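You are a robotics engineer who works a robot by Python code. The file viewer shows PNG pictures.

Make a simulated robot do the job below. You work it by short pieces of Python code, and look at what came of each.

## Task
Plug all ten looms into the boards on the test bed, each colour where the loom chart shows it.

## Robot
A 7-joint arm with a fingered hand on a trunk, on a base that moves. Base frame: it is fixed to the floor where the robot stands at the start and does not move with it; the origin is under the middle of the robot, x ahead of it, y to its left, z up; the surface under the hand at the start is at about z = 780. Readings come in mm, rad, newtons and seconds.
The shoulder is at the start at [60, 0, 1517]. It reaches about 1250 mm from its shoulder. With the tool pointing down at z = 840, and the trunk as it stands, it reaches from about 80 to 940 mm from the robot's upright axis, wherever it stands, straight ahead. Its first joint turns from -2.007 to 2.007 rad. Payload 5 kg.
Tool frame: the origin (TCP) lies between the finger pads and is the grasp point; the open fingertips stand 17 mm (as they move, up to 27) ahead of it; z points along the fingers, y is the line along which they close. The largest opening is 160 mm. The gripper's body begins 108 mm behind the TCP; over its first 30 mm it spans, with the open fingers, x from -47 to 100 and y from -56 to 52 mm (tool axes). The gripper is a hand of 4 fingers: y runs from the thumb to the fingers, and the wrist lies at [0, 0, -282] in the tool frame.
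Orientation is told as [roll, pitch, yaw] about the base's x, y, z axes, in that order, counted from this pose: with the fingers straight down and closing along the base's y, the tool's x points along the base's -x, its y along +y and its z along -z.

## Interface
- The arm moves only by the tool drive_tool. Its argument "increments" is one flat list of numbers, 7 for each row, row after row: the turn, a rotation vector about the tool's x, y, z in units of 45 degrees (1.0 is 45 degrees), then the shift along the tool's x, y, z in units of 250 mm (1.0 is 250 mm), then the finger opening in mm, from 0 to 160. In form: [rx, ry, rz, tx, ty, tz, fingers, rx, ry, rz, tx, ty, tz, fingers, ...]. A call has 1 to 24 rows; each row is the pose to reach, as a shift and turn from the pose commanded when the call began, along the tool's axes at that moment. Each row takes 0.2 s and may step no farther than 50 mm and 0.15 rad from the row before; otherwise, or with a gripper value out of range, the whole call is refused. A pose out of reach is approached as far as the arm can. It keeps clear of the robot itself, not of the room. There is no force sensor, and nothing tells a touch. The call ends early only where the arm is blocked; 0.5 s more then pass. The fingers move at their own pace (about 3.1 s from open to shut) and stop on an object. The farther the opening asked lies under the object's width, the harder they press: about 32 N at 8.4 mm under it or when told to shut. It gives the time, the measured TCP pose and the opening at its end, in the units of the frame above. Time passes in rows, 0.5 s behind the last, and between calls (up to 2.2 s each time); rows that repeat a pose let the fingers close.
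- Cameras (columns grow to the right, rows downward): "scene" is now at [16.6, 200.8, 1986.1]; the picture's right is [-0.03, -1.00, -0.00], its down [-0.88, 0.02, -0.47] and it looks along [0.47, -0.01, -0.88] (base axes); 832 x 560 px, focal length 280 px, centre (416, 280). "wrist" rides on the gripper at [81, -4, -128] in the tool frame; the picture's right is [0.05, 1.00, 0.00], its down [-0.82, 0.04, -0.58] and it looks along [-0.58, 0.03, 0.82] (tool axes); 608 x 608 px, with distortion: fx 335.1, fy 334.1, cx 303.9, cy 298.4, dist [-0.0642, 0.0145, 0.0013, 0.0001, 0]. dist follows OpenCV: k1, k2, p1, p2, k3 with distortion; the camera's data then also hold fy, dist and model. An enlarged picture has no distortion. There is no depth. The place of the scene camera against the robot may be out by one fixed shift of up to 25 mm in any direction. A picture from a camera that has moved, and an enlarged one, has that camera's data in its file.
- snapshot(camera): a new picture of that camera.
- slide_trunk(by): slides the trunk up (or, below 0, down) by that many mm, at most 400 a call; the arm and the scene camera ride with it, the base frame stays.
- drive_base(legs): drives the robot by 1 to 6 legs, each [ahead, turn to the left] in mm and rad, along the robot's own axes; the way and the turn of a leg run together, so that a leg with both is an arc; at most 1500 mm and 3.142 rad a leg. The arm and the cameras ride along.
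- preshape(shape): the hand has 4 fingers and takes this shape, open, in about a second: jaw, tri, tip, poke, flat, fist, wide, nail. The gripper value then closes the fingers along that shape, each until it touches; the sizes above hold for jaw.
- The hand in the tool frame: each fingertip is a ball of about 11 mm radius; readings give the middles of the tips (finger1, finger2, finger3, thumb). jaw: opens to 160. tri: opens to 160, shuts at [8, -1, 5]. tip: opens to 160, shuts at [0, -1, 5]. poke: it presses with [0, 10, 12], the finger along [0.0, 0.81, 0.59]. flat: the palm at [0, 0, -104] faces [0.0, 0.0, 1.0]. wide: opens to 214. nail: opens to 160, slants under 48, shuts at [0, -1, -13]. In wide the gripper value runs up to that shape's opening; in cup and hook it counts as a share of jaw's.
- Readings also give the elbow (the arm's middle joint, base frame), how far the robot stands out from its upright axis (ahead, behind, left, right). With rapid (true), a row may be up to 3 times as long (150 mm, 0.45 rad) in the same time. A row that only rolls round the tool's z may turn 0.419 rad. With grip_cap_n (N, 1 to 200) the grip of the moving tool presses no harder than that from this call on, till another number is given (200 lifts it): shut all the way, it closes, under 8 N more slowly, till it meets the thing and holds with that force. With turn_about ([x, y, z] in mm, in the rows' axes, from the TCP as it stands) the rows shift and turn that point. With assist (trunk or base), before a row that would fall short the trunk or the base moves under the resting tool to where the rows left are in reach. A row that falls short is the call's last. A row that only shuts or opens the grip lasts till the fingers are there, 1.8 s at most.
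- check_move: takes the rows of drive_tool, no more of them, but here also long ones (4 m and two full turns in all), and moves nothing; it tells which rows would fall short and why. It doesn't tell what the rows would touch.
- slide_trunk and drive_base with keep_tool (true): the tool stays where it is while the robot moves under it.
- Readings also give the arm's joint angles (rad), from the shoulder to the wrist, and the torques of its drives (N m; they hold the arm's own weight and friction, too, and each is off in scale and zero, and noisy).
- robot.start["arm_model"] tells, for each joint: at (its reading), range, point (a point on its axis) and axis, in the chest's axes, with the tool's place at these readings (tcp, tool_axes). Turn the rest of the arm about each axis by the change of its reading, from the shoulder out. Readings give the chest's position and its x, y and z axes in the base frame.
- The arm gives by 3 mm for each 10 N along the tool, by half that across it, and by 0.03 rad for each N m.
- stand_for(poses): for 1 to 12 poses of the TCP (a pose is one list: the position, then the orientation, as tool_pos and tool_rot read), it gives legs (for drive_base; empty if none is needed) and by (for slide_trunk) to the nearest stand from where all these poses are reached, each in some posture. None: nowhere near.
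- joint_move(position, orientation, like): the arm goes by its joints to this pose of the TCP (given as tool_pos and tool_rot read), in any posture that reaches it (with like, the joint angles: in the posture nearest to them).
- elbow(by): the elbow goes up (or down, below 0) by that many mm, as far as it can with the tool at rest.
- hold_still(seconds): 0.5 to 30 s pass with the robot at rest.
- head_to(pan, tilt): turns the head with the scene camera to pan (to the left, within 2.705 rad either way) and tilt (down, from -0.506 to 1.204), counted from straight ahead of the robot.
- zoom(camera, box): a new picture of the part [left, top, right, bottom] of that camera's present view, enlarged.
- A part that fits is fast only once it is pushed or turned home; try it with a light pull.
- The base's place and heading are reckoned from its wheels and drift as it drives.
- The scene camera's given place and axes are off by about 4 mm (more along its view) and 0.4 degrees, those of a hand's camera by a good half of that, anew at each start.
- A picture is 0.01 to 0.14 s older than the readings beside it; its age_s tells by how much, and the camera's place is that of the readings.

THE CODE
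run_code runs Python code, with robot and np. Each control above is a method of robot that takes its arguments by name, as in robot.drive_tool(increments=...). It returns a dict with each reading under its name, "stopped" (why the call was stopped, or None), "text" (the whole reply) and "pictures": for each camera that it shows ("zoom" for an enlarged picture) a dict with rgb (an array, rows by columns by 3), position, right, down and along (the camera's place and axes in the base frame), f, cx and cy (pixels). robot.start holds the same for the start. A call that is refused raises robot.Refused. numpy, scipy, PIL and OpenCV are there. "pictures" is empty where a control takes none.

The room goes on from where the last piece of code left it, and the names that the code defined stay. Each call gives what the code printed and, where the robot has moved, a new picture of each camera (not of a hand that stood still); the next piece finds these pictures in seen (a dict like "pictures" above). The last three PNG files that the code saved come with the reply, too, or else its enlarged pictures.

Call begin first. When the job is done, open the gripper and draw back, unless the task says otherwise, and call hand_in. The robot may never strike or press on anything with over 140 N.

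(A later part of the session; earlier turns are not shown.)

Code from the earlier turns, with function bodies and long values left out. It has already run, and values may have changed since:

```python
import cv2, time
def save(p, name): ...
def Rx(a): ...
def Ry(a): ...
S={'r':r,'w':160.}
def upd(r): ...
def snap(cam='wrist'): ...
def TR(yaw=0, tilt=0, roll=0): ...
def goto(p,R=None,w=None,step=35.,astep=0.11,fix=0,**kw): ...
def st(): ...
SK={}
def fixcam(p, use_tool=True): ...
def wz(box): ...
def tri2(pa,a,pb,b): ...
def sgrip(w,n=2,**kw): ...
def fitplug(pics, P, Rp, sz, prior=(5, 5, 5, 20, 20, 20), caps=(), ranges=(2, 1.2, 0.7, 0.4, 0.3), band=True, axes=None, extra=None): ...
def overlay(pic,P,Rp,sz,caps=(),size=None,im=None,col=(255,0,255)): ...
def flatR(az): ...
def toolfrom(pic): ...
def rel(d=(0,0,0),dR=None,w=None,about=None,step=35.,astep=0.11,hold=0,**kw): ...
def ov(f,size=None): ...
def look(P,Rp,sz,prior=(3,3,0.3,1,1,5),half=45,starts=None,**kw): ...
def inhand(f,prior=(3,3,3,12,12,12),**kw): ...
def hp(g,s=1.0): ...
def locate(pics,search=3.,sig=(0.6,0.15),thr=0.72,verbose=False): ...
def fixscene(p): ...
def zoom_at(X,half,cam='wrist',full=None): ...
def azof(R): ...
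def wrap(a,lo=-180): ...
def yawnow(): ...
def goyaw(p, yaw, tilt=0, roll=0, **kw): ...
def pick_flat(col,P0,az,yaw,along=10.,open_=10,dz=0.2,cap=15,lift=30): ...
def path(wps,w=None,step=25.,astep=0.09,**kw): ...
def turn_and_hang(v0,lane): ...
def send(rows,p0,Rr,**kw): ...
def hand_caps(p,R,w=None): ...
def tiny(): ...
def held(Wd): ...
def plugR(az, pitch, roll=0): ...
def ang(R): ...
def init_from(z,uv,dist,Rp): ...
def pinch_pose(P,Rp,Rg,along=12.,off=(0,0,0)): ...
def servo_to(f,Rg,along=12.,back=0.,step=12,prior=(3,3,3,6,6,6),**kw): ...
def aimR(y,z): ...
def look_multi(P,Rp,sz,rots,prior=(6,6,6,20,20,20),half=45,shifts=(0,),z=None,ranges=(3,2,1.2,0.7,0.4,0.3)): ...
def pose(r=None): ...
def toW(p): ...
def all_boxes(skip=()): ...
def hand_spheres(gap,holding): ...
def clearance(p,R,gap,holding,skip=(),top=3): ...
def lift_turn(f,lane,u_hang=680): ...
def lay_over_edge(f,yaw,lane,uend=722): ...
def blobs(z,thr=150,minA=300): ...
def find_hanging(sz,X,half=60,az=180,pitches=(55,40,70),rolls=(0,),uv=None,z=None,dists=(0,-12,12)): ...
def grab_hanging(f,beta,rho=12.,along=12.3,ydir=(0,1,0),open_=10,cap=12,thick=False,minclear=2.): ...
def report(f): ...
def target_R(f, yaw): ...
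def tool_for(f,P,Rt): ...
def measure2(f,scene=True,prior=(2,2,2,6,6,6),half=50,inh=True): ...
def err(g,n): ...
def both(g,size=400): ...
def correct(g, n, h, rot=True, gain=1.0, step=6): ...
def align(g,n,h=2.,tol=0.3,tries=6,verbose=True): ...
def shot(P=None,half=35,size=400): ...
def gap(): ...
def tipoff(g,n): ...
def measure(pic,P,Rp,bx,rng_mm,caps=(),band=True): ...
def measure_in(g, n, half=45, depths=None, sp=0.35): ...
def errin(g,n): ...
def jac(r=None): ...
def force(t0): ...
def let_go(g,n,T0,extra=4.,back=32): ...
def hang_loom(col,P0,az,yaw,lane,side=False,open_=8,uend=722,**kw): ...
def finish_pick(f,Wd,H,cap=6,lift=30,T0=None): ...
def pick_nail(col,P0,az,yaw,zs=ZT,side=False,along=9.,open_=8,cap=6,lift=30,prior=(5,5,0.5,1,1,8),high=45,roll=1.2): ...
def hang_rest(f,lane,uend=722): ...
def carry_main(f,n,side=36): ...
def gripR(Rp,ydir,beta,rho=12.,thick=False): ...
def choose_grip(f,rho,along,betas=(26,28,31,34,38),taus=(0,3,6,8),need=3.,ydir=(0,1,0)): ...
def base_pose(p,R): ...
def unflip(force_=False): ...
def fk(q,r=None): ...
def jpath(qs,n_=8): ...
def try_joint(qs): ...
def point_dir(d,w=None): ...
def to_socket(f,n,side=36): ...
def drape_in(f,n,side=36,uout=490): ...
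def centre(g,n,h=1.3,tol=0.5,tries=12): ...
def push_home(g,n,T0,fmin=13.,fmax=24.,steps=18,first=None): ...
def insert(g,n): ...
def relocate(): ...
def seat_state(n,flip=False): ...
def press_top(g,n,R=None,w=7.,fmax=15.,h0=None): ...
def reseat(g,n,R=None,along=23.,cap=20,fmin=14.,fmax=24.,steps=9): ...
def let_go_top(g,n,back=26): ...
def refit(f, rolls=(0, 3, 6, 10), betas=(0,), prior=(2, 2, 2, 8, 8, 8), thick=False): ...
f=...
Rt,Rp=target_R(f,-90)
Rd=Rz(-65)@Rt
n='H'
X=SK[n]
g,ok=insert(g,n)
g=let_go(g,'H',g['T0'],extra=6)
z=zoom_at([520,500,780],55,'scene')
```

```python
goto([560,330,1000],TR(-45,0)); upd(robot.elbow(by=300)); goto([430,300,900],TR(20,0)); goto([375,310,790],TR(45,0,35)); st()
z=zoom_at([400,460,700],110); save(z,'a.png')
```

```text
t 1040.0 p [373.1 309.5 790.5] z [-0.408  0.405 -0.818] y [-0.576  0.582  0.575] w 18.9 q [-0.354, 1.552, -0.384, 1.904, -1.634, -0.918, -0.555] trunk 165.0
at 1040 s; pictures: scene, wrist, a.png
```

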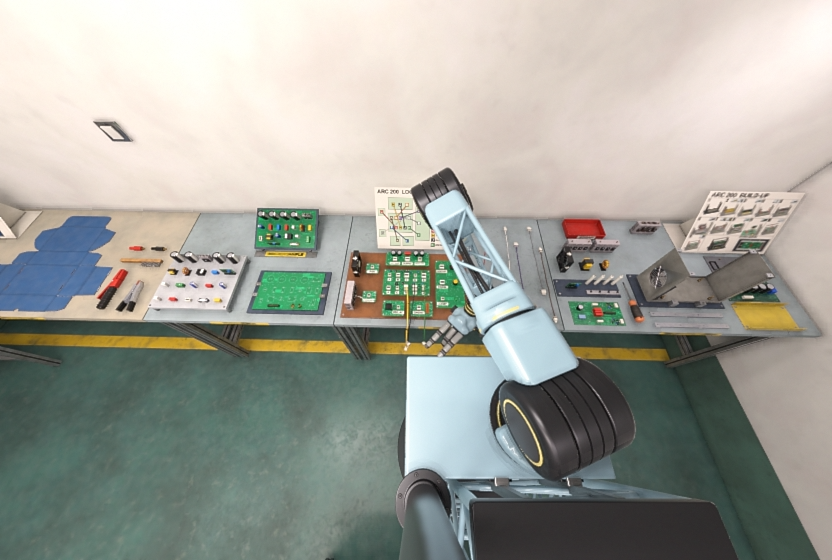

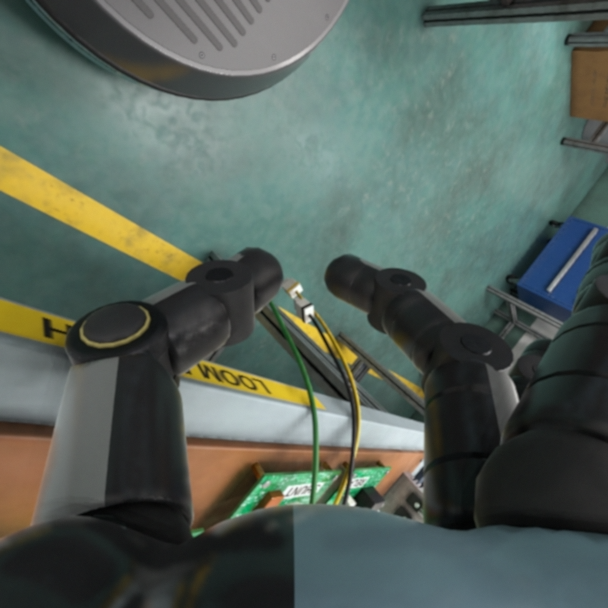

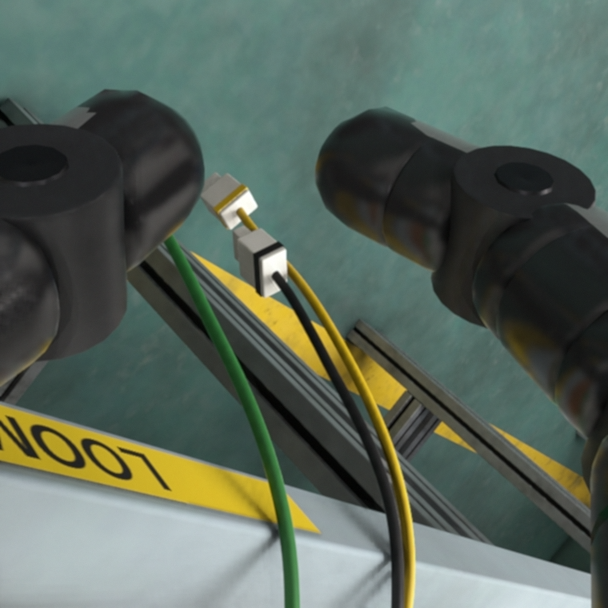

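```python
rel([-10,-22,22]); st()
w_=fixcam(snap()); sc=zoom_at([400,460,700],40,'scene'); z=zoom_at([400,450,700],70)
save(np.hstack([z['rgb'],cv2.resize(sc['rgb'],(903,608))]),'a.png')
```

```text
t 1040.8 p [362.3 287.2 811.7] z [-0.403  0.405 -0.821] y [-0.575  0.585  0.571] w 18.9 q [-0.33, 1.52, -0.407, 1.967, -1.635, -0.923, -0.614] trunk 165.0
at 1041 s; pictures: scene, wrist, a.png
```

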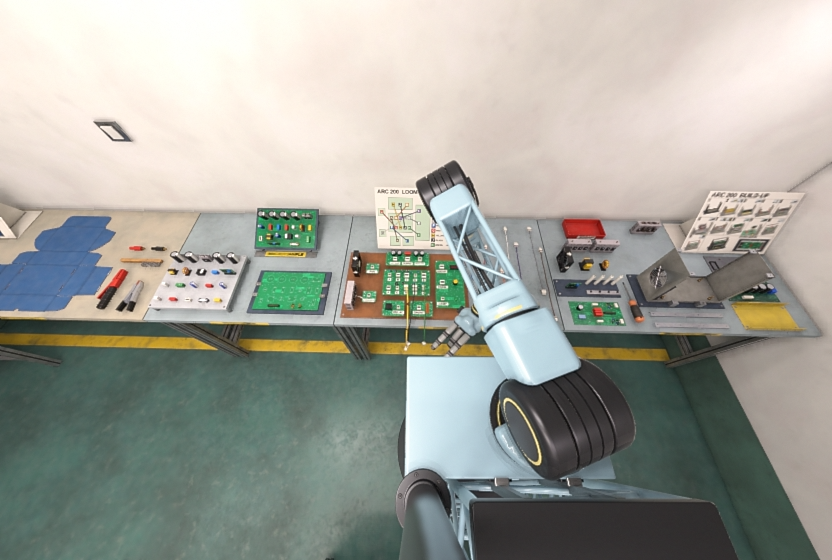

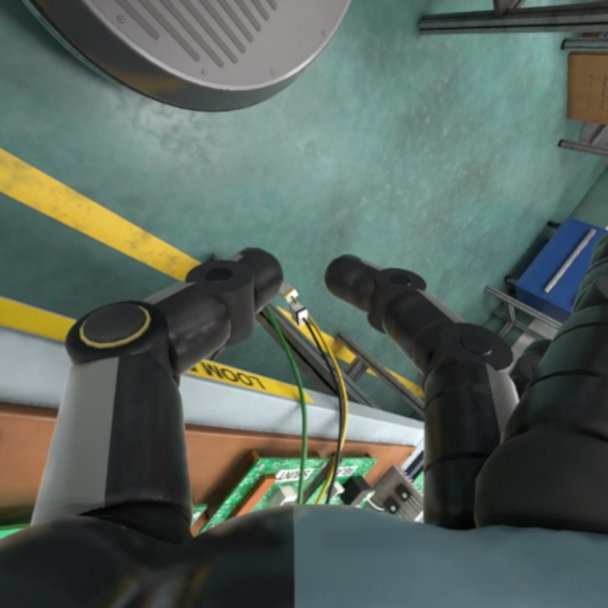

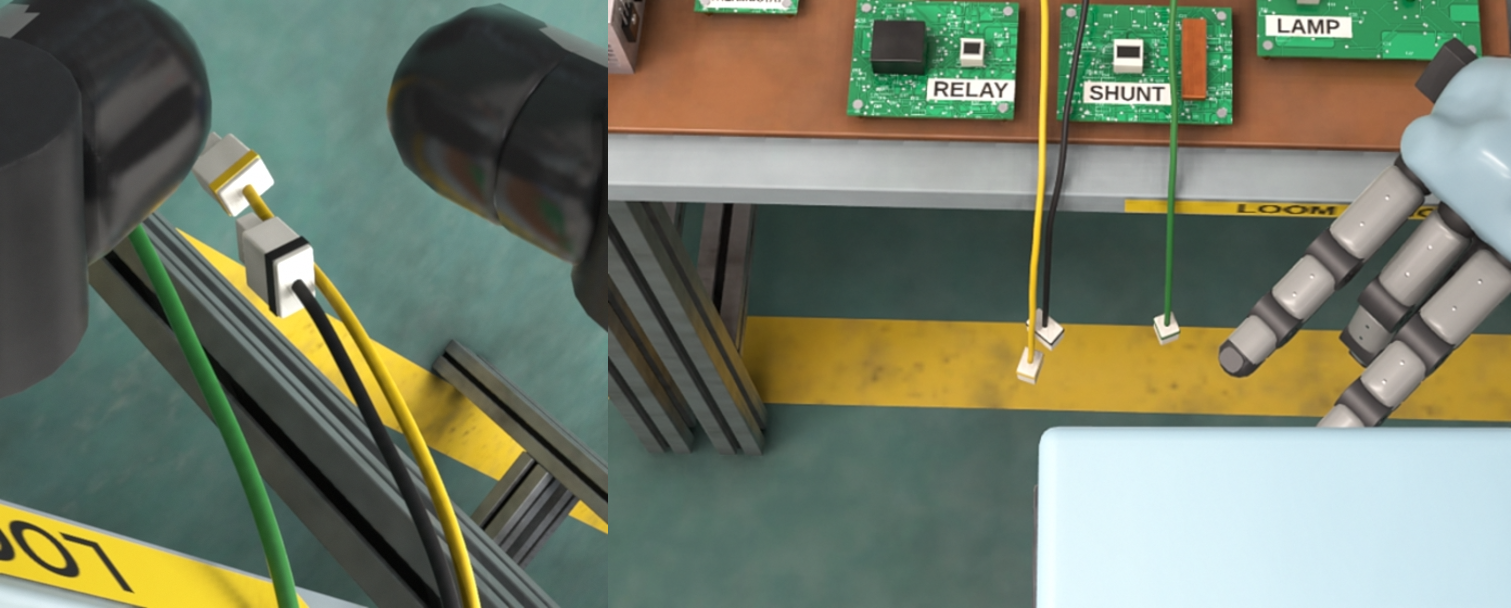

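```python
Xb,e=tri2(z,(298,285),sc,(403.6,296.6)); Xy,e2=tri2(z,(249,190),sc,(389.7,328.8)); print(Xb,e,Xy,e2)
p,R=toolfrom(z); caps=hand_caps(p,R); out=[]
for X,sz in ((Xb,'l'),(Xy,'m')):
    best=None
    for pit in (78,88):
        for ro in (-45,-15,15,45,75,105):
            Rp=plugR(180,pit,ro); g=fitplug([z,sc],X+Rp[:,2]*18,Rp,sz,prior=(3,3,3,15,15,20),caps=caps,ranges=(3,2,1.2,0.7,0.4))
            if best is None or g['q']>best['q']: best=g
    print(sz,best['P'].round(1),ang(best['R']),round(best['q'],2)); out.append(overlay(z,best['P'],best['R'],sz,caps))
save(np.hstack(out),'a.png')
```

```text
[401.31 479.05 669.84] 0.46 [392.33 488.99 625.1 ] 0.87
l [401.  480.1 650.6] nose [ 0.01  0.   -1.  ] pitch 89.5 az 1.3 | wid [0.62 0.78 0.01] 0.59
m [391.2 489.6 605.9] nose [-0.03 -0.02 -1.  ] pitch 87.8 az -144.8 | wid [-0.94  0.34  0.02] 0.36
at 1041 s; pictures: a.png
```

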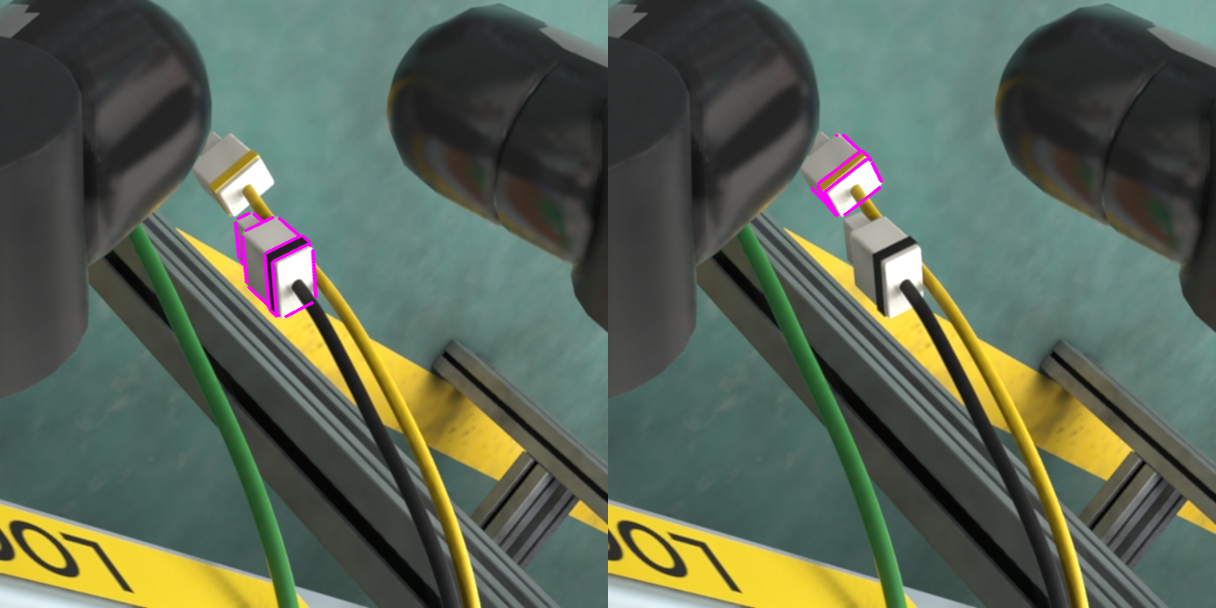

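```python
goto([385,290,860],TR(20,0,10)); goto([450,200,930],TR(0,0)); goto([560,130,1000],TR(0,0)); upd(robot.elbow(by=300)); st()
goyaw([520,130,900],-180,w=2); goto([507,128,830],TR(-180)); st()
fr=look(np.array([498,128,786.3]),flatR(180),'s',prior=(5,5,0.5,1,1,8)); print(fr['P'].round(1),azof(fr['R']),fr['q'])
fb=look(np.array([486,184,786.3]),flatR(180),'m',prior=(5,5,0.5,1,1,8)); print(fb['P'].round(1),azof(fb['R']),fb['q'])
save(np.hstack([ov(fr,400),ov(fb,400)]),'a.png')
```

```text
t 1047.5 p [ 560.9  130.5 1001. ] z [-0.003 -0.003 -1.   ] y [-0.002  1.    -0.003] w 18.9 q [0.012, 0.939, -0.204, 2.105, -2.171, -0.195, 0.497] trunk 165.0
t 1056.7 p [508.6 129.7 830. ] z [-0.002  0.003 -1.   ] y [ 0.002 -1.    -0.003] w 0.0 q [0.056, 1.283, -0.162, 2.012, -0.833, -0.215, 2.313] trunk 165.0
[495.3 124.5 787.7] 178.76267699573933 0.5916785262172839
[486.3 188.  785. ] 176.47956825542605 0.41001410817706835
at 1057 s; pictures: scene, wrist, a.png
```

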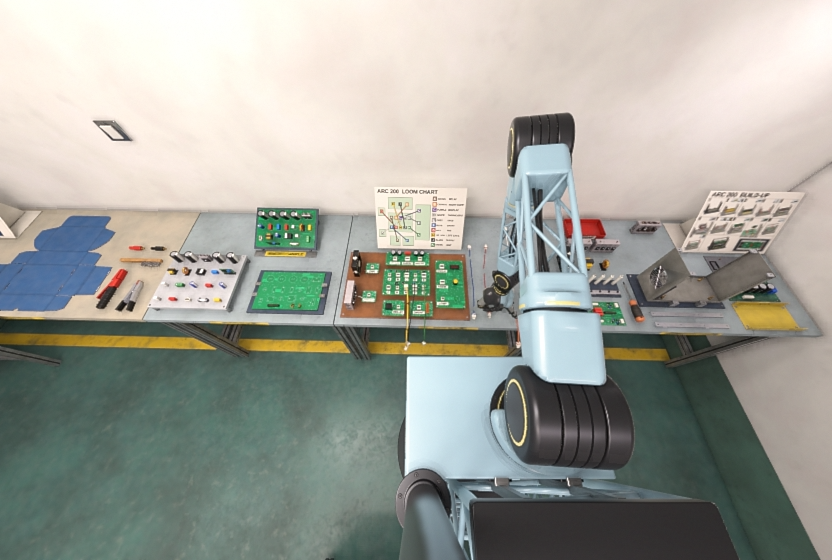

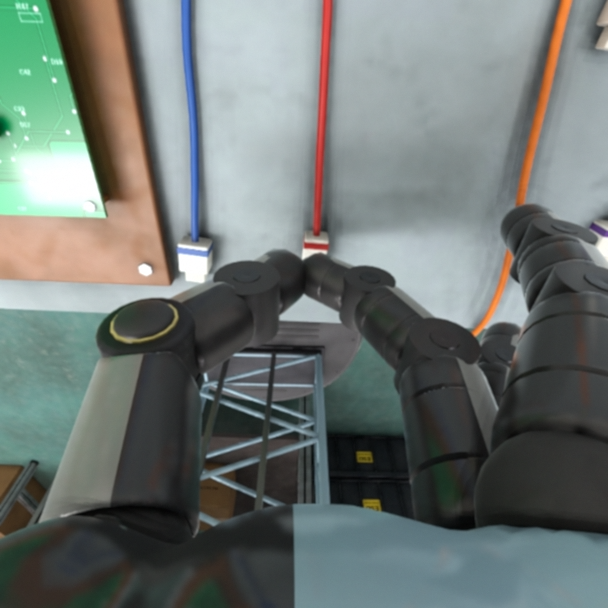

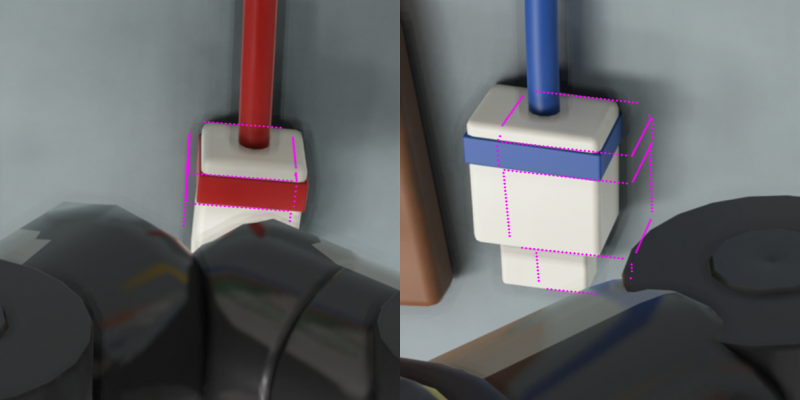

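```python
sgrip(30,3)
fr=look(np.array([495,123,786.3]),flatR(180),'s',prior=(5,5,0.5,1,1,8)); print(fr['P'].round(1),azof(fr['R']),fr['q'])
rel([0,55,0]); 
fb=look(np.array([486,192,786.3]),flatR(180),'m',prior=(5,5,0.5,1,1,8)); print(fb['P'].round(1),azof(fb['R']),fb['q'])
z=zoom_at([490,195,786],80); 
save(np.hstack([ov(fr,400),ov(fb,400),cv2.resize(z['rgb'],(400,400))]),'a.png')
L=locate([wz([10,10,310,310])],search=4); print(None if L is None else (L['n'],L['P']-fixcam(snap())['position']))
```

```text
[494.6 123.2 786.1] 177.728316004809 0.9932432432432432
[486.1 192.3 786.5] 174.1635164228856 1.0
(114, array([ 0.169,  0.01 , -0.258]))
at 1059 s; pictures: scene, wrist, a.png
```

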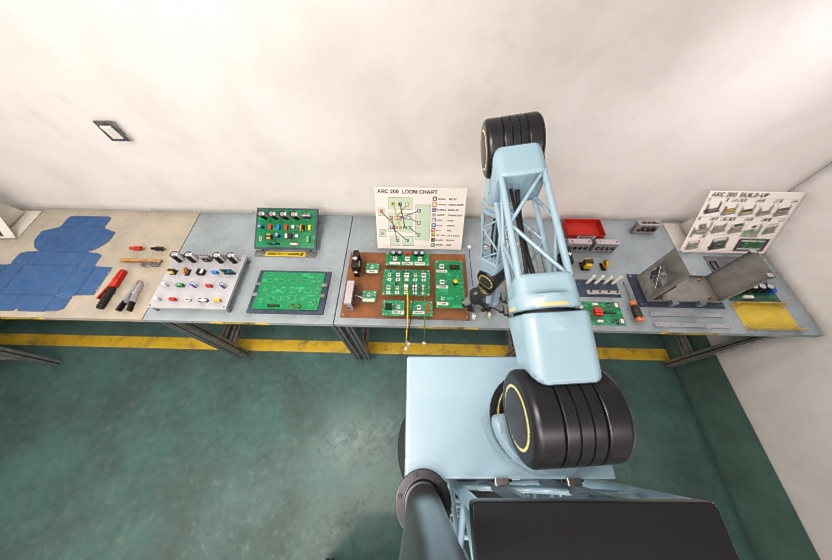

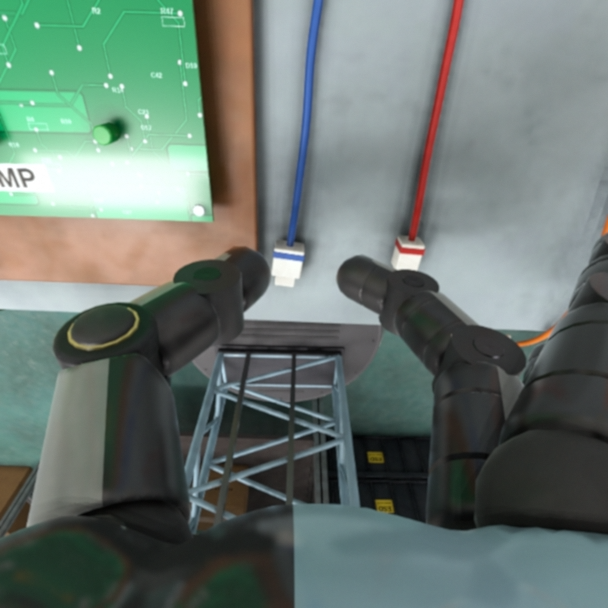

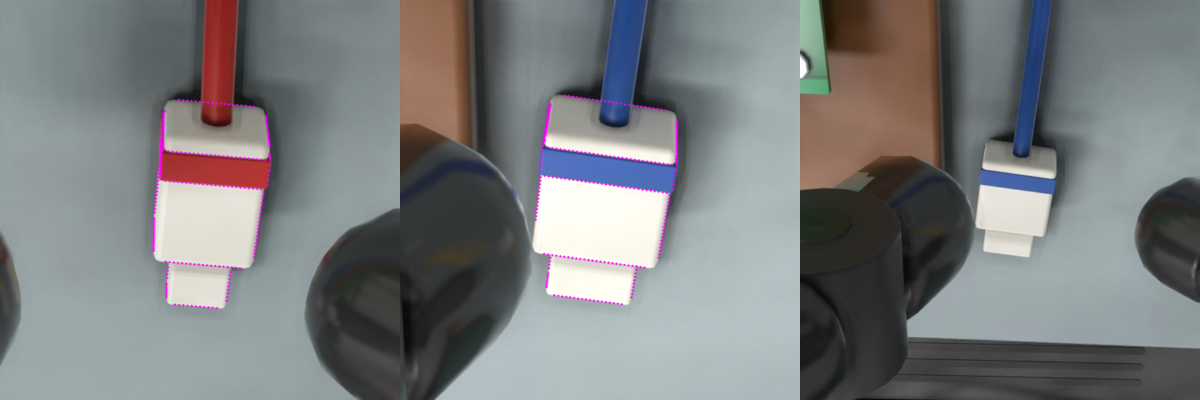

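```python
rel([0,-60,70])
f=pick_nail('red',[494.6,123.2],177.7,-182.3,open_=7,roll=2.0); save(ov(f,400),'a.png'); st()
```

```text
found [493.7 123.2 786.4] 177.7 0.98
 at grip Pt [-8.71 -2.46 -7.17] nose_t [-1.    -0.002  0.001] wid_t [ 0.002 -0.999 -0.036] q 0.99 [-0.4 -0.2  6.3]
 held 33.0 Pt [-8.94 -1.16 -7.48] nose_t [-0.999  0.037 -0.014] wid_t [-0.037 -0.999 -0.002] q 0.98
t 1070.5 p [501.  120.  806.8] z [-0.006 -0.04  -0.999] y [-0.039 -0.998  0.04 ] w 8.9 q [-0.003, 1.349, -0.213, 1.983, -0.754, -0.246, 2.327] trunk 165.0
at 1071 s; pictures: scene, wrist, a.png
```

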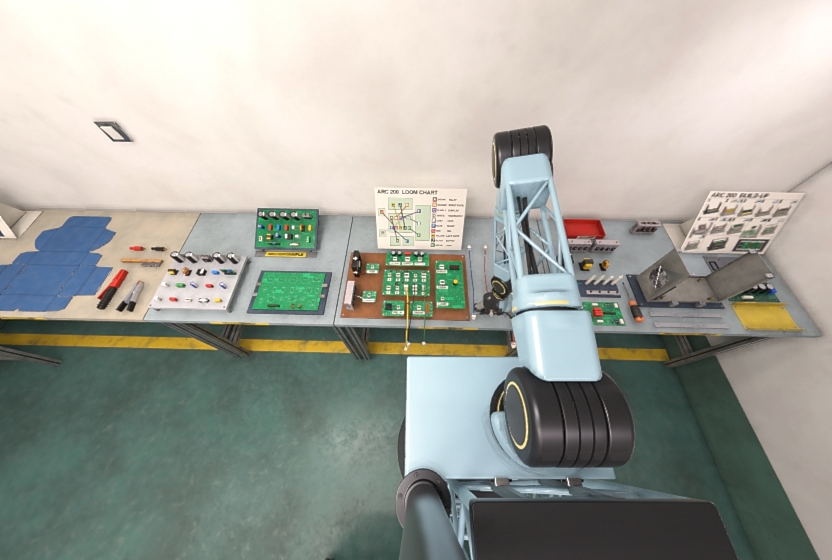

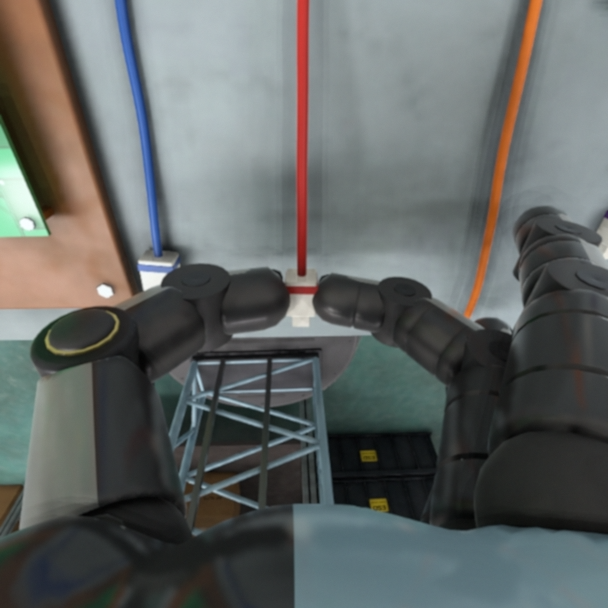

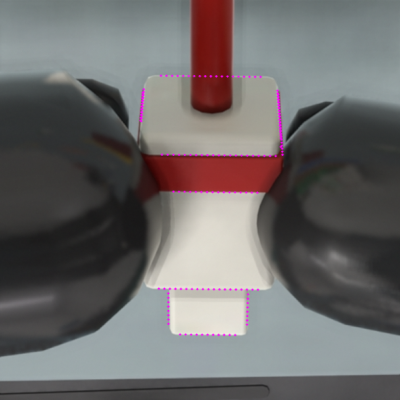

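```python
f=hang_rest(f,104); st(); save(ov(f,400),'a.png')
```

```text
turned -2 Pt [-9.1  -1.07 -8.34] nose_t [-0.994  0.043 -0.103] wid_t [-0.042 -0.999 -0.011] q 0.97
 hanging [376.1 105.5 709. ] nose [-0.66  0.01 -0.76] pitch 49.0 az 179.4 | wid [0.   1.   0.01] 0.67
t 1108.9 p [384.2 104.1 801.4] z [-0.003 -0.001 -1.   ] y [ 0.005  1.    -0.001] w 32.0 q [1.112, 1.71, 0.548, 2.07, -2.365, 0.829, -0.18] trunk 114.0
at 1109 s; pictures: scene, wrist, a.png
```

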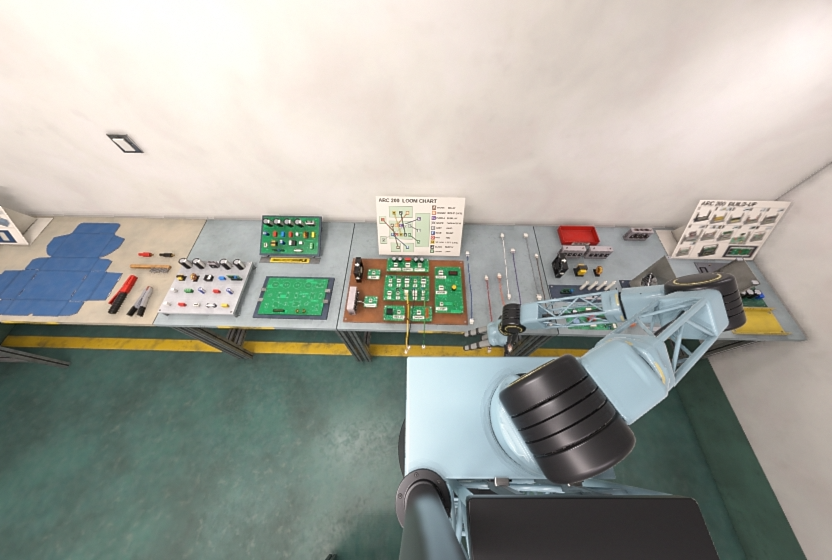

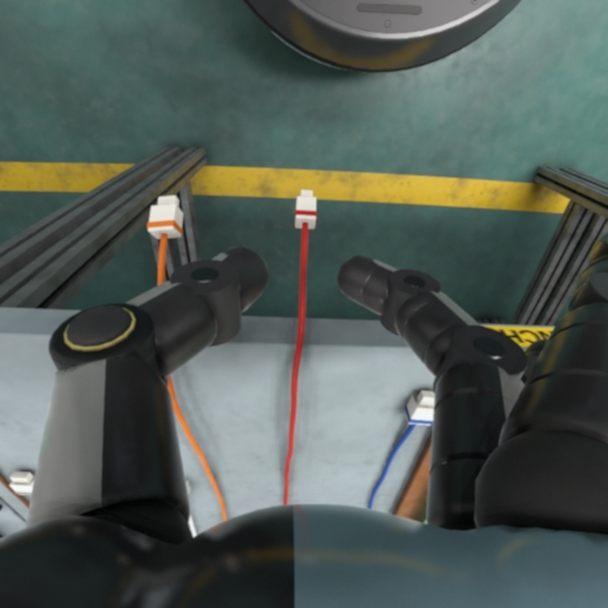

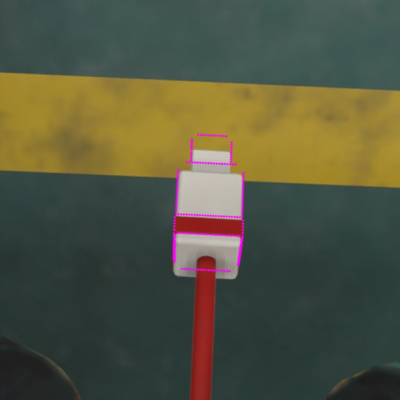

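```python
f=find_hanging('s',[385,105,712],half=45,pitches=(64,72,58),dists=(0,-10,10)); 
if f['q']<0.9: f=look_multi(f['P'],f['R'],'s',[np.eye(3),Ry(-8),Ry(8)])
print(f['P'].round(1),ang(f['R']),f['q'])
beta=choose_grip(f,9,14.5); save(ov(f,400),'a.png')
Rg=gripR(f['R'],(0,1,0),beta,9); p=pinch_pose(f['P'],f['R'],Rg,14.5); ff_=dict(Pt=Rg.T@(f['P']-p),Rt=Rg.T@f['R']); Rt,Rp=target_R(ff_,-180)
print(clearance(tool_for(ff_,SK['G']-[0,0,0.3],Rt),Rt,27,True,skip=('sG',),top=4))
```

```text
hanging [379.2 105.5 707.6] nose [-0.52  0.01 -0.86] pitch 58.8 az 178.5 | wid [0.01 1.   0.01] 0.97
[379.2 105.5 707.6] nose [-0.52  0.01 -0.86] pitch 58.8 az 178.5 | wid [0.01 1.   0.01] 0.971830985915493
 beta 26 tau 3 clear 5.9
[(-0.1, 'pH', 'finger'), (8.0, 'parts2', 'outer+30'), (10.7, 'sF', 'thumb'), (12.6, 'main', 'thumb')]
at 1109 s; pictures: a.png
```

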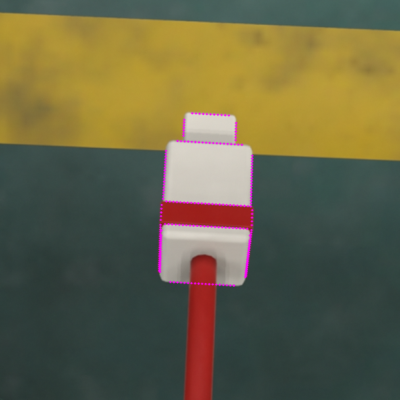

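```python
def lift_loom(f):
    Wd=f['Wd']; p,R=pose(); v0=p[1]
    path([(p+[-12,6,0],None),([375,v0+5,820],None),([470,v0+5,950],TR(0,15)),([600,v0+5,1120],None),([620,v0+5,1210],None)],step=20); held(Wd-2); st()
    goto([600,150,1210],TR(-90,0),astep=0.1); held(Wd-2)
    f=inhand(f); f['Wd']=Wd; report(f); st(); return f
f=grab_hanging(f,26,rho=11,along=14.2,cap=30); print(gap())
if f['q']<0.85: f=refit(f); report(f)
save(ov(f,400),'a.png'); st()
```

```text
clear [(4.5, 'bench', 'outer-30'), (25.1, 'beam', 'outer-30')]
 before Pt [ 6.59 -4.5  17.54] nose_t [ 0.431 -0.192  0.882] wid_t [0.039 0.98  0.194] q 0.99
 in hand Pt [ 4.51 -1.84 17.22] nose_t [ 0.413 -0.153  0.898] wid_t [-0.049  0.981  0.189] q 0.58 | finger in plug [  2.3  12.9 -14.4] thumb [ -0.3 -14.  -12. ]
27.1
 in hand Pt [ 4.42  1.36 17.57] nose_t [ 0.42  -0.105  0.901] wid_t [0.007 0.994 0.113] q 1.00 | finger in plug [  1.4  10.5 -13.7] thumb [  1.1 -16.6 -12.6]
t 1114.7 p [387.9 106.3 725.1] z [-0.089  0.2   -0.976] y [0.069 0.978 0.195] w 6.8 q [1.061, 1.768, 0.468, 1.822, -2.016, 0.492, -0.471] trunk 114.0
at 1117 s; pictures: scene, wrist, a.png
```

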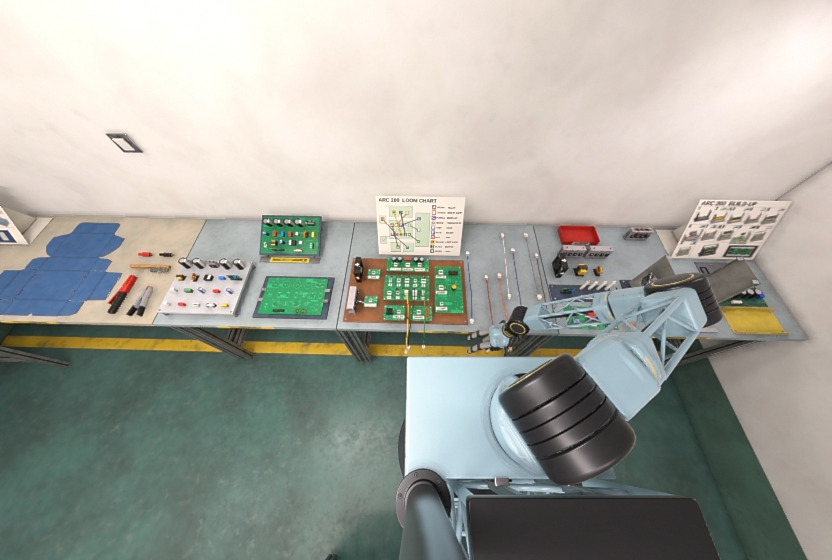

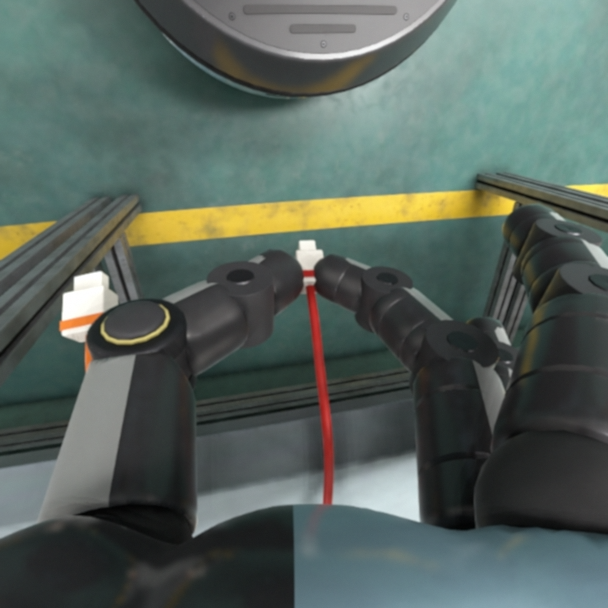

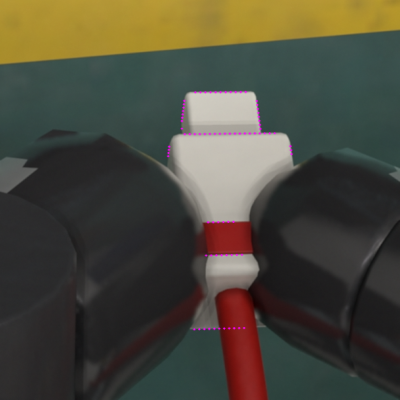

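```python
f=lift_loom(f); save(ov(f,400),'a.png')
```

```text
t 1126.5 p [ 618.6  115.7 1210.6] z [-0.254 -0.003 -0.967] y [-0.003  1.    -0.002] w 6.1 q [0.911, 1.105, 1.042, 1.845, -1.009, 1.187, -0.944] trunk 114.0
 in hand Pt [ 5.64  1.62 19.25] nose_t [ 0.596 -0.133  0.792] wid_t [-0.008  0.985  0.171] q 0.82 | finger in plug [  4.7  10.4 -15.7] thumb [  3.1 -15.5 -13.8]
t 1131.2 p [ 599.5  148.8 1209.5] z [ 0.001 -0.001 -1.   ] y [1.    0.001 0.001] w 6.1 q [0.747, 0.789, 0.731, 2.098, -0.944, 0.625, 0.682] trunk 114.0
at 1132 s; pictures: scene, wrist, a.png
```

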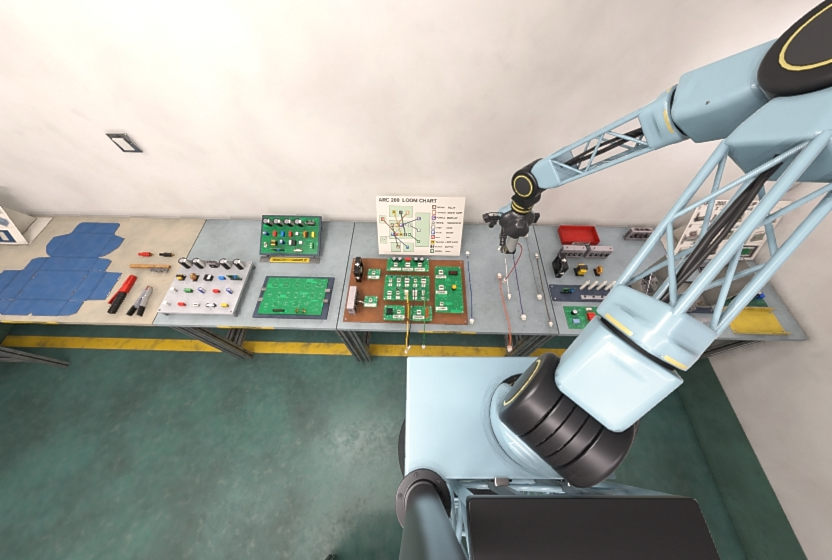

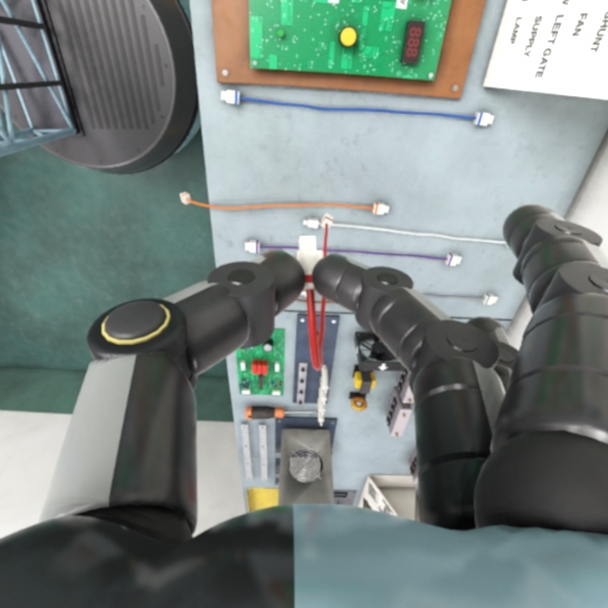

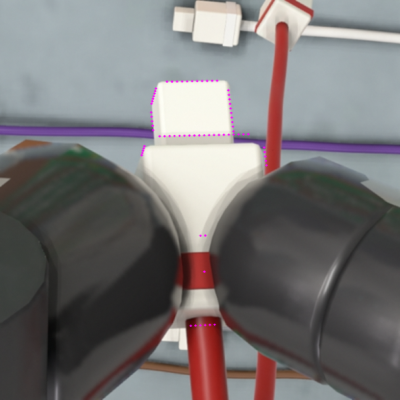

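```python
f1=refit(f,rolls=(6,9),betas=(6,12,18,0)); report(f1); print(np.degrees(np.arctan2(f1['Rt'][0,2],f1['Rt'][2,2])),gap(),S['r']['fingertips']); save(ov(f1,500),'a.png')
```

```text
in hand Pt [ 7.85  1.34 16.01] nose_t [ 0.624 -0.094  0.775] wid_t [0.033 0.995 0.094] q 0.81 | finger in plug [  0.7  11.9 -14.1] thumb [  1.  -14.2 -13.1]
38.83774411133227 26.0 [[30.6, 95.0, 3.6], [1.0, 14.5, 6.7], [-29.9, 95.1, 4.3], [-0.4, -11.5, 1.9]]
at 1134 s; pictures: a.png
```

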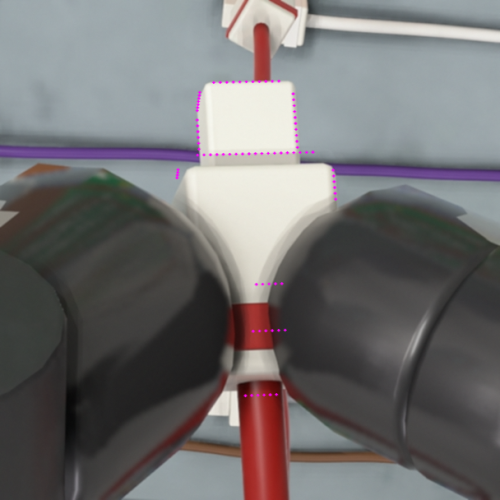

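```python
z=f1['pic']; p,R=f1['tp'],f1['tR']; caps=f1['caps']; res=[]
for b in (40,45,50,55):
    for al in (12.5,14.5):
        for dx in (0,2):
            Rt=Rx(7)@Ry(b); Pt=np.array([0,1.6,4.8])+Rt[:,2]*al-Rt[:,0]*dx
            g=fitplug([z],p+R@Pt,R@Rt,'s',prior=(2,2,2,8,8,8),caps=caps,ranges=(2,1.2,0.7,0.4,0.3)); g.update(pic=z,tp=p,tR=R,caps=caps,sz='s',Wd=13.,Pt=R.T@(g['P']-p),Rt=R.T@g['R']); res.append(g)
res.sort(key=lambda g:-g['q'])
for g in res[:4]: report(g); print(np.degrees(np.arctan2(g['Rt'][0,2],g['Rt'][2,2])))
f1=res[0]; save(ov(f1,500),'a.png')
Rt,Rp=target_R(f1,-180); print(clearance(tool_for(f1,SK['G']-[0,0,0.3],Rt),Rt,26,True,skip=('sG',),top=5))
```

```text
in hand Pt [ 7.49  1.32 16.45] nose_t [ 0.744 -0.087  0.662] wid_t [0.035 0.995 0.091] q 0.97 | finger in plug [  3.5  11.9 -13.8] thumb [  3.8 -14.2 -12.8]
48.33364647235108
 in hand Pt [ 7.69  1.29 16.03] nose_t [ 0.744 -0.085  0.663] wid_t [0.039 0.996 0.085] q 0.93 | finger in plug [  3.   12.  -13.6] thumb [  3.4 -14.1 -12.7]
48.30384036084721
 in hand Pt [ 8.55  1.22 14.13] nose_t [ 0.731 -0.082  0.677] wid_t [0.047 0.996 0.07 ] q 0.88 | finger in plug [  0.5  12.2 -13. ] thumb [  1.4 -13.8 -12.1]
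47.205476295429
 in hand Pt [ 8.64  1.22 13.95] nose_t [ 0.732 -0.082  0.676] wid_t [0.048 0.997 0.068] q 0.88 | finger in plug [  0.3  12.3 -12.9] thumb [  1.3 -13.8 -12.1]
47.29412558018382
[(-9.7, 'parts2', 'outer+30'), (-1.0, 'main', 'outer+30'), (0.7, 'pH', 'finger'), (7.1, 'sJ', 'outer+30'), (7.2, 'sF', 'thumb')]
at 1134 s; pictures: a.png
```

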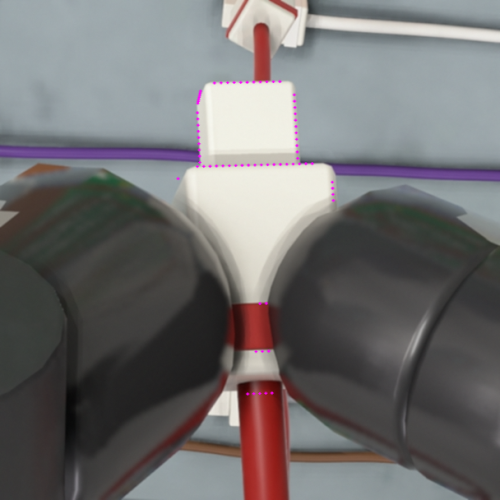

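```python
goto([660,104,1200],TR(0,0),astep=0.11); held(11)
path([([668,104,1085],None),([640,104,1020],None),([520,104,900],None),([415,104,815],None),([392,104,775],TR(0,-10,5)),([386,104,735],TR(0,-20,8))],step=22); held(11); st()
f1=refit(f1,rolls=(6,),betas=(6,12,18,0)); print(np.degrees(np.arctan2(f1['Rt'][0,2],f1['Rt'][2,2])),f1['q'],gap())
z=zoom_at([560,100,790],70,'scene'); save(np.hstack([ov(f1,560),z['rgb']]),'a.png')
```

```text
t 1148.0 p [386.4 105.1 746.1] z [ 0.288  0.118 -0.95 ] y [-0.002  0.992  0.122] w 6.1 q [1.454, 1.906, 0.506, 2.019, -2.861, 0.716, -0.194] trunk 114.0
49.056469546617286 0.9353089624925938 26.0
at 1148 s; pictures: scene, wrist, a.png
```

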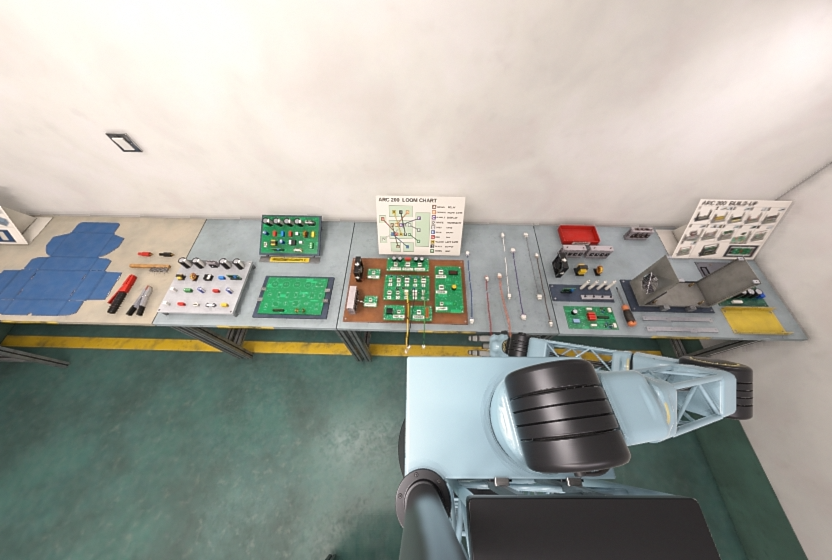

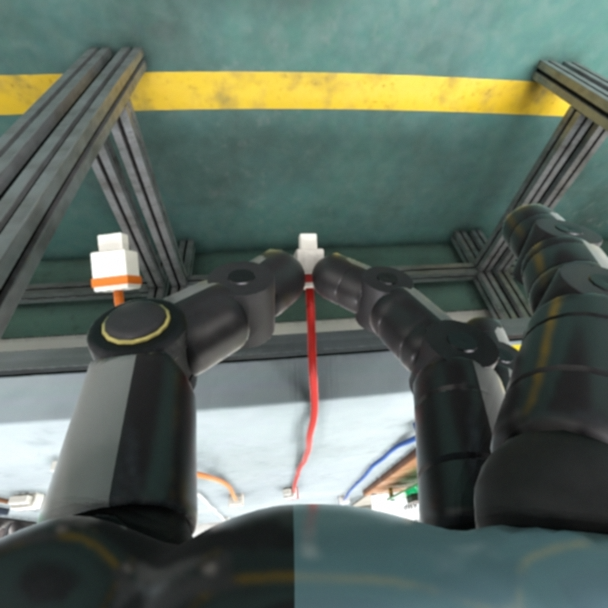

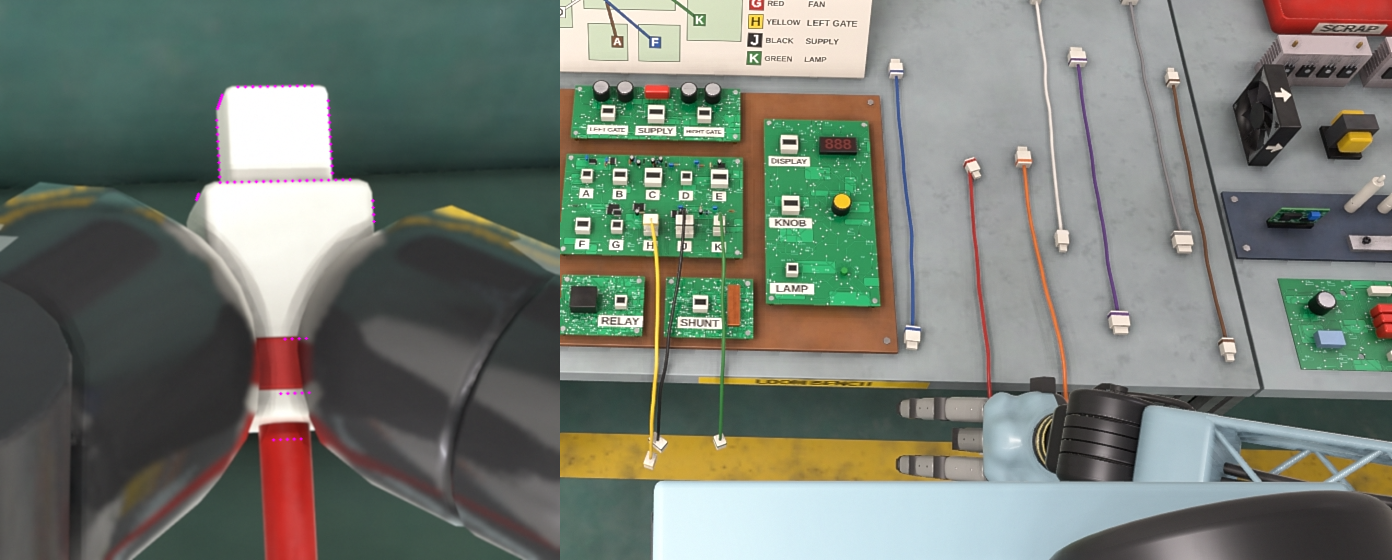

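```python
sgrip(28,4); rel(-pose()[1][:,2]*40,step=10); st()
z=zoom_at([730,110,786],12,'scene'); z2=zoom_at([730,110,786],30); save(np.hstack([cv2.resize(z['rgb'],(903,608)),z2['rgb']]),'a.png')
```

```text
t 1151.4 p [375.4 100.2 782.4] z [ 0.288  0.116 -0.951] y [-0.     0.993  0.121] w 28.5 q [1.527, 1.874, 0.531, 2.107, -2.819, 0.759, -0.271] trunk 114.0
at 1151 s; pictures: scene, wrist, a.png
```

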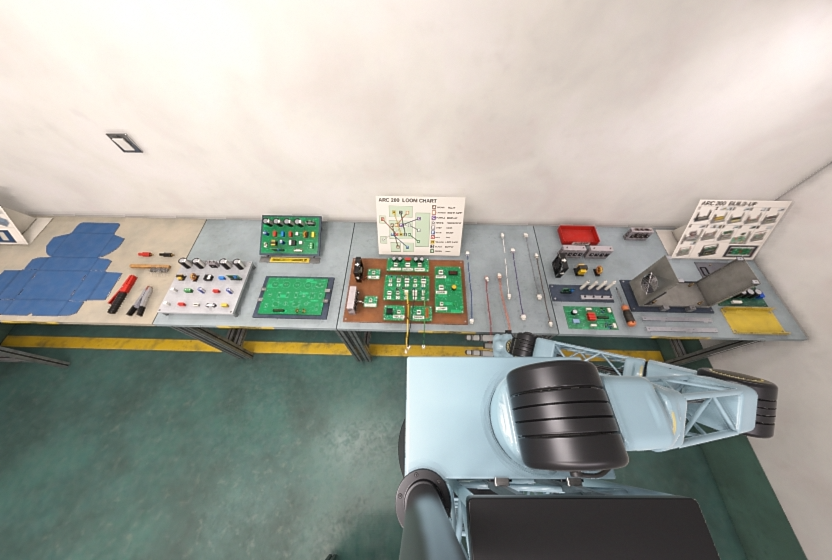

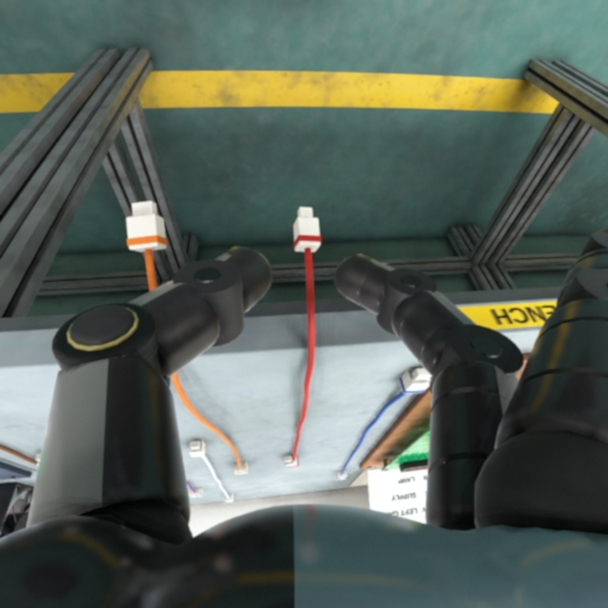

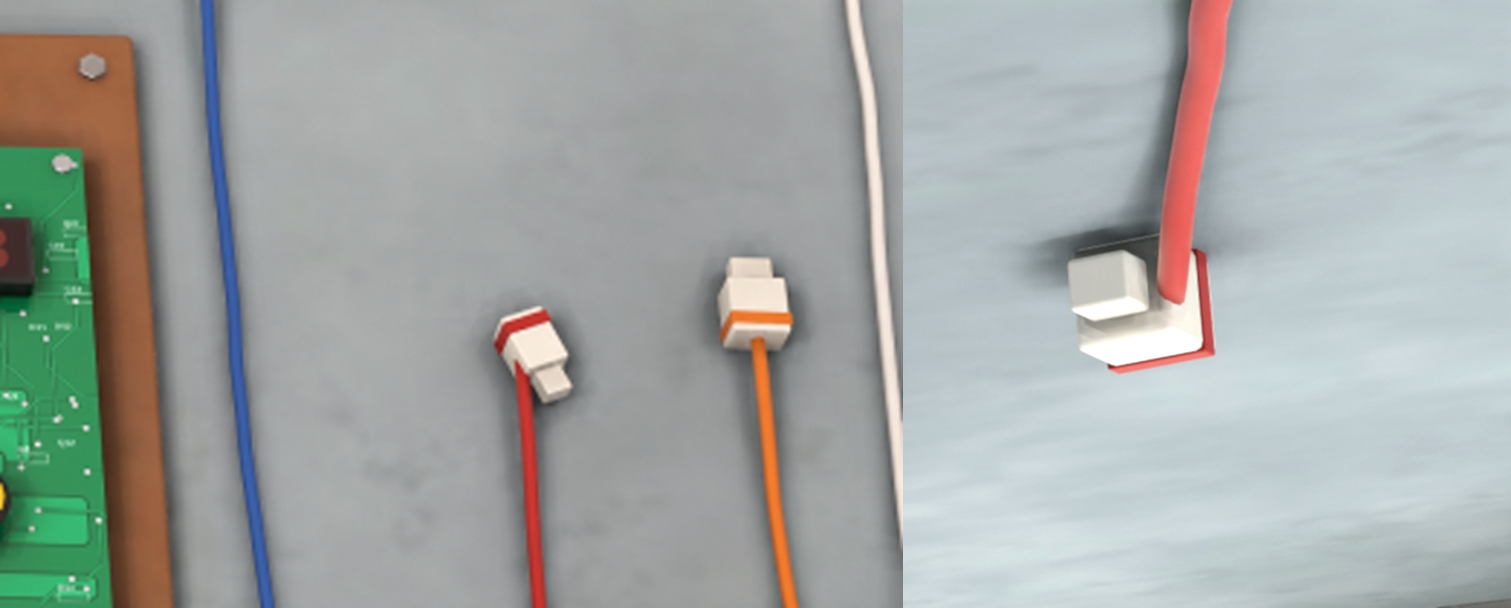

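```python
goto([400,104,860],TR(0,0)); goto([640,104,1000],TR(0,0)); st(); upd(robot.elbow(by=400)); st(); print(S['r']['elbow'])
goto([430,104,900],TR(0,0),w=32); st(); goto([385,104,790],TR(0,0),w=32); st()
f=find_hanging('s',[382,106,715],half=50,pitches=(58,50,66),dists=(0,-10,10)); save(ov(f,400),'a.png')
```

```text
t 1155.5 p [636.4 104.4 999.3] z [-0.003 -0.002 -1.   ] y [-0.003  1.    -0.002] w 28.5 q [0.991, 1.482, 1.004, 1.869, -1.655, 1.007, -0.674] trunk 114.0
t 1158.5 p [636.2 104.2 999. ] z [-0.002 -0.002 -1.   ] y [-0.001  1.    -0.002] w 28.5 q [0.353, 1.058, 0.161, 1.871, -0.581, 0.262, -1.255] trunk 125.0
[492.6, -3.4, 1717.1]
t 1160.7 p [430.9 103.3 901. ] z [-0.001  0.001 -1.   ] y [-0.003  1.     0.001] w 31.3 q [0.138, 1.243, -0.166, 2.194, -0.506, -0.332, -1.258] trunk 125.0
t 1162.1 p [385.7 104.5 791.5] z [-0.001 -0.    -1.   ] y [-0.003  1.     0.   ] w 31.3 q [0.096, 1.51, -0.195, 2.072, -0.44, -0.476, -1.26] trunk 125.0
 hanging [391.1 108.7 721.4] nose [-0.41  0.01 -0.91] pitch 65.7 az 179.0 | wid [ 0.16  0.99 -0.06] 0.98
at 1162 s; pictures: scene, wrist, a.png
```

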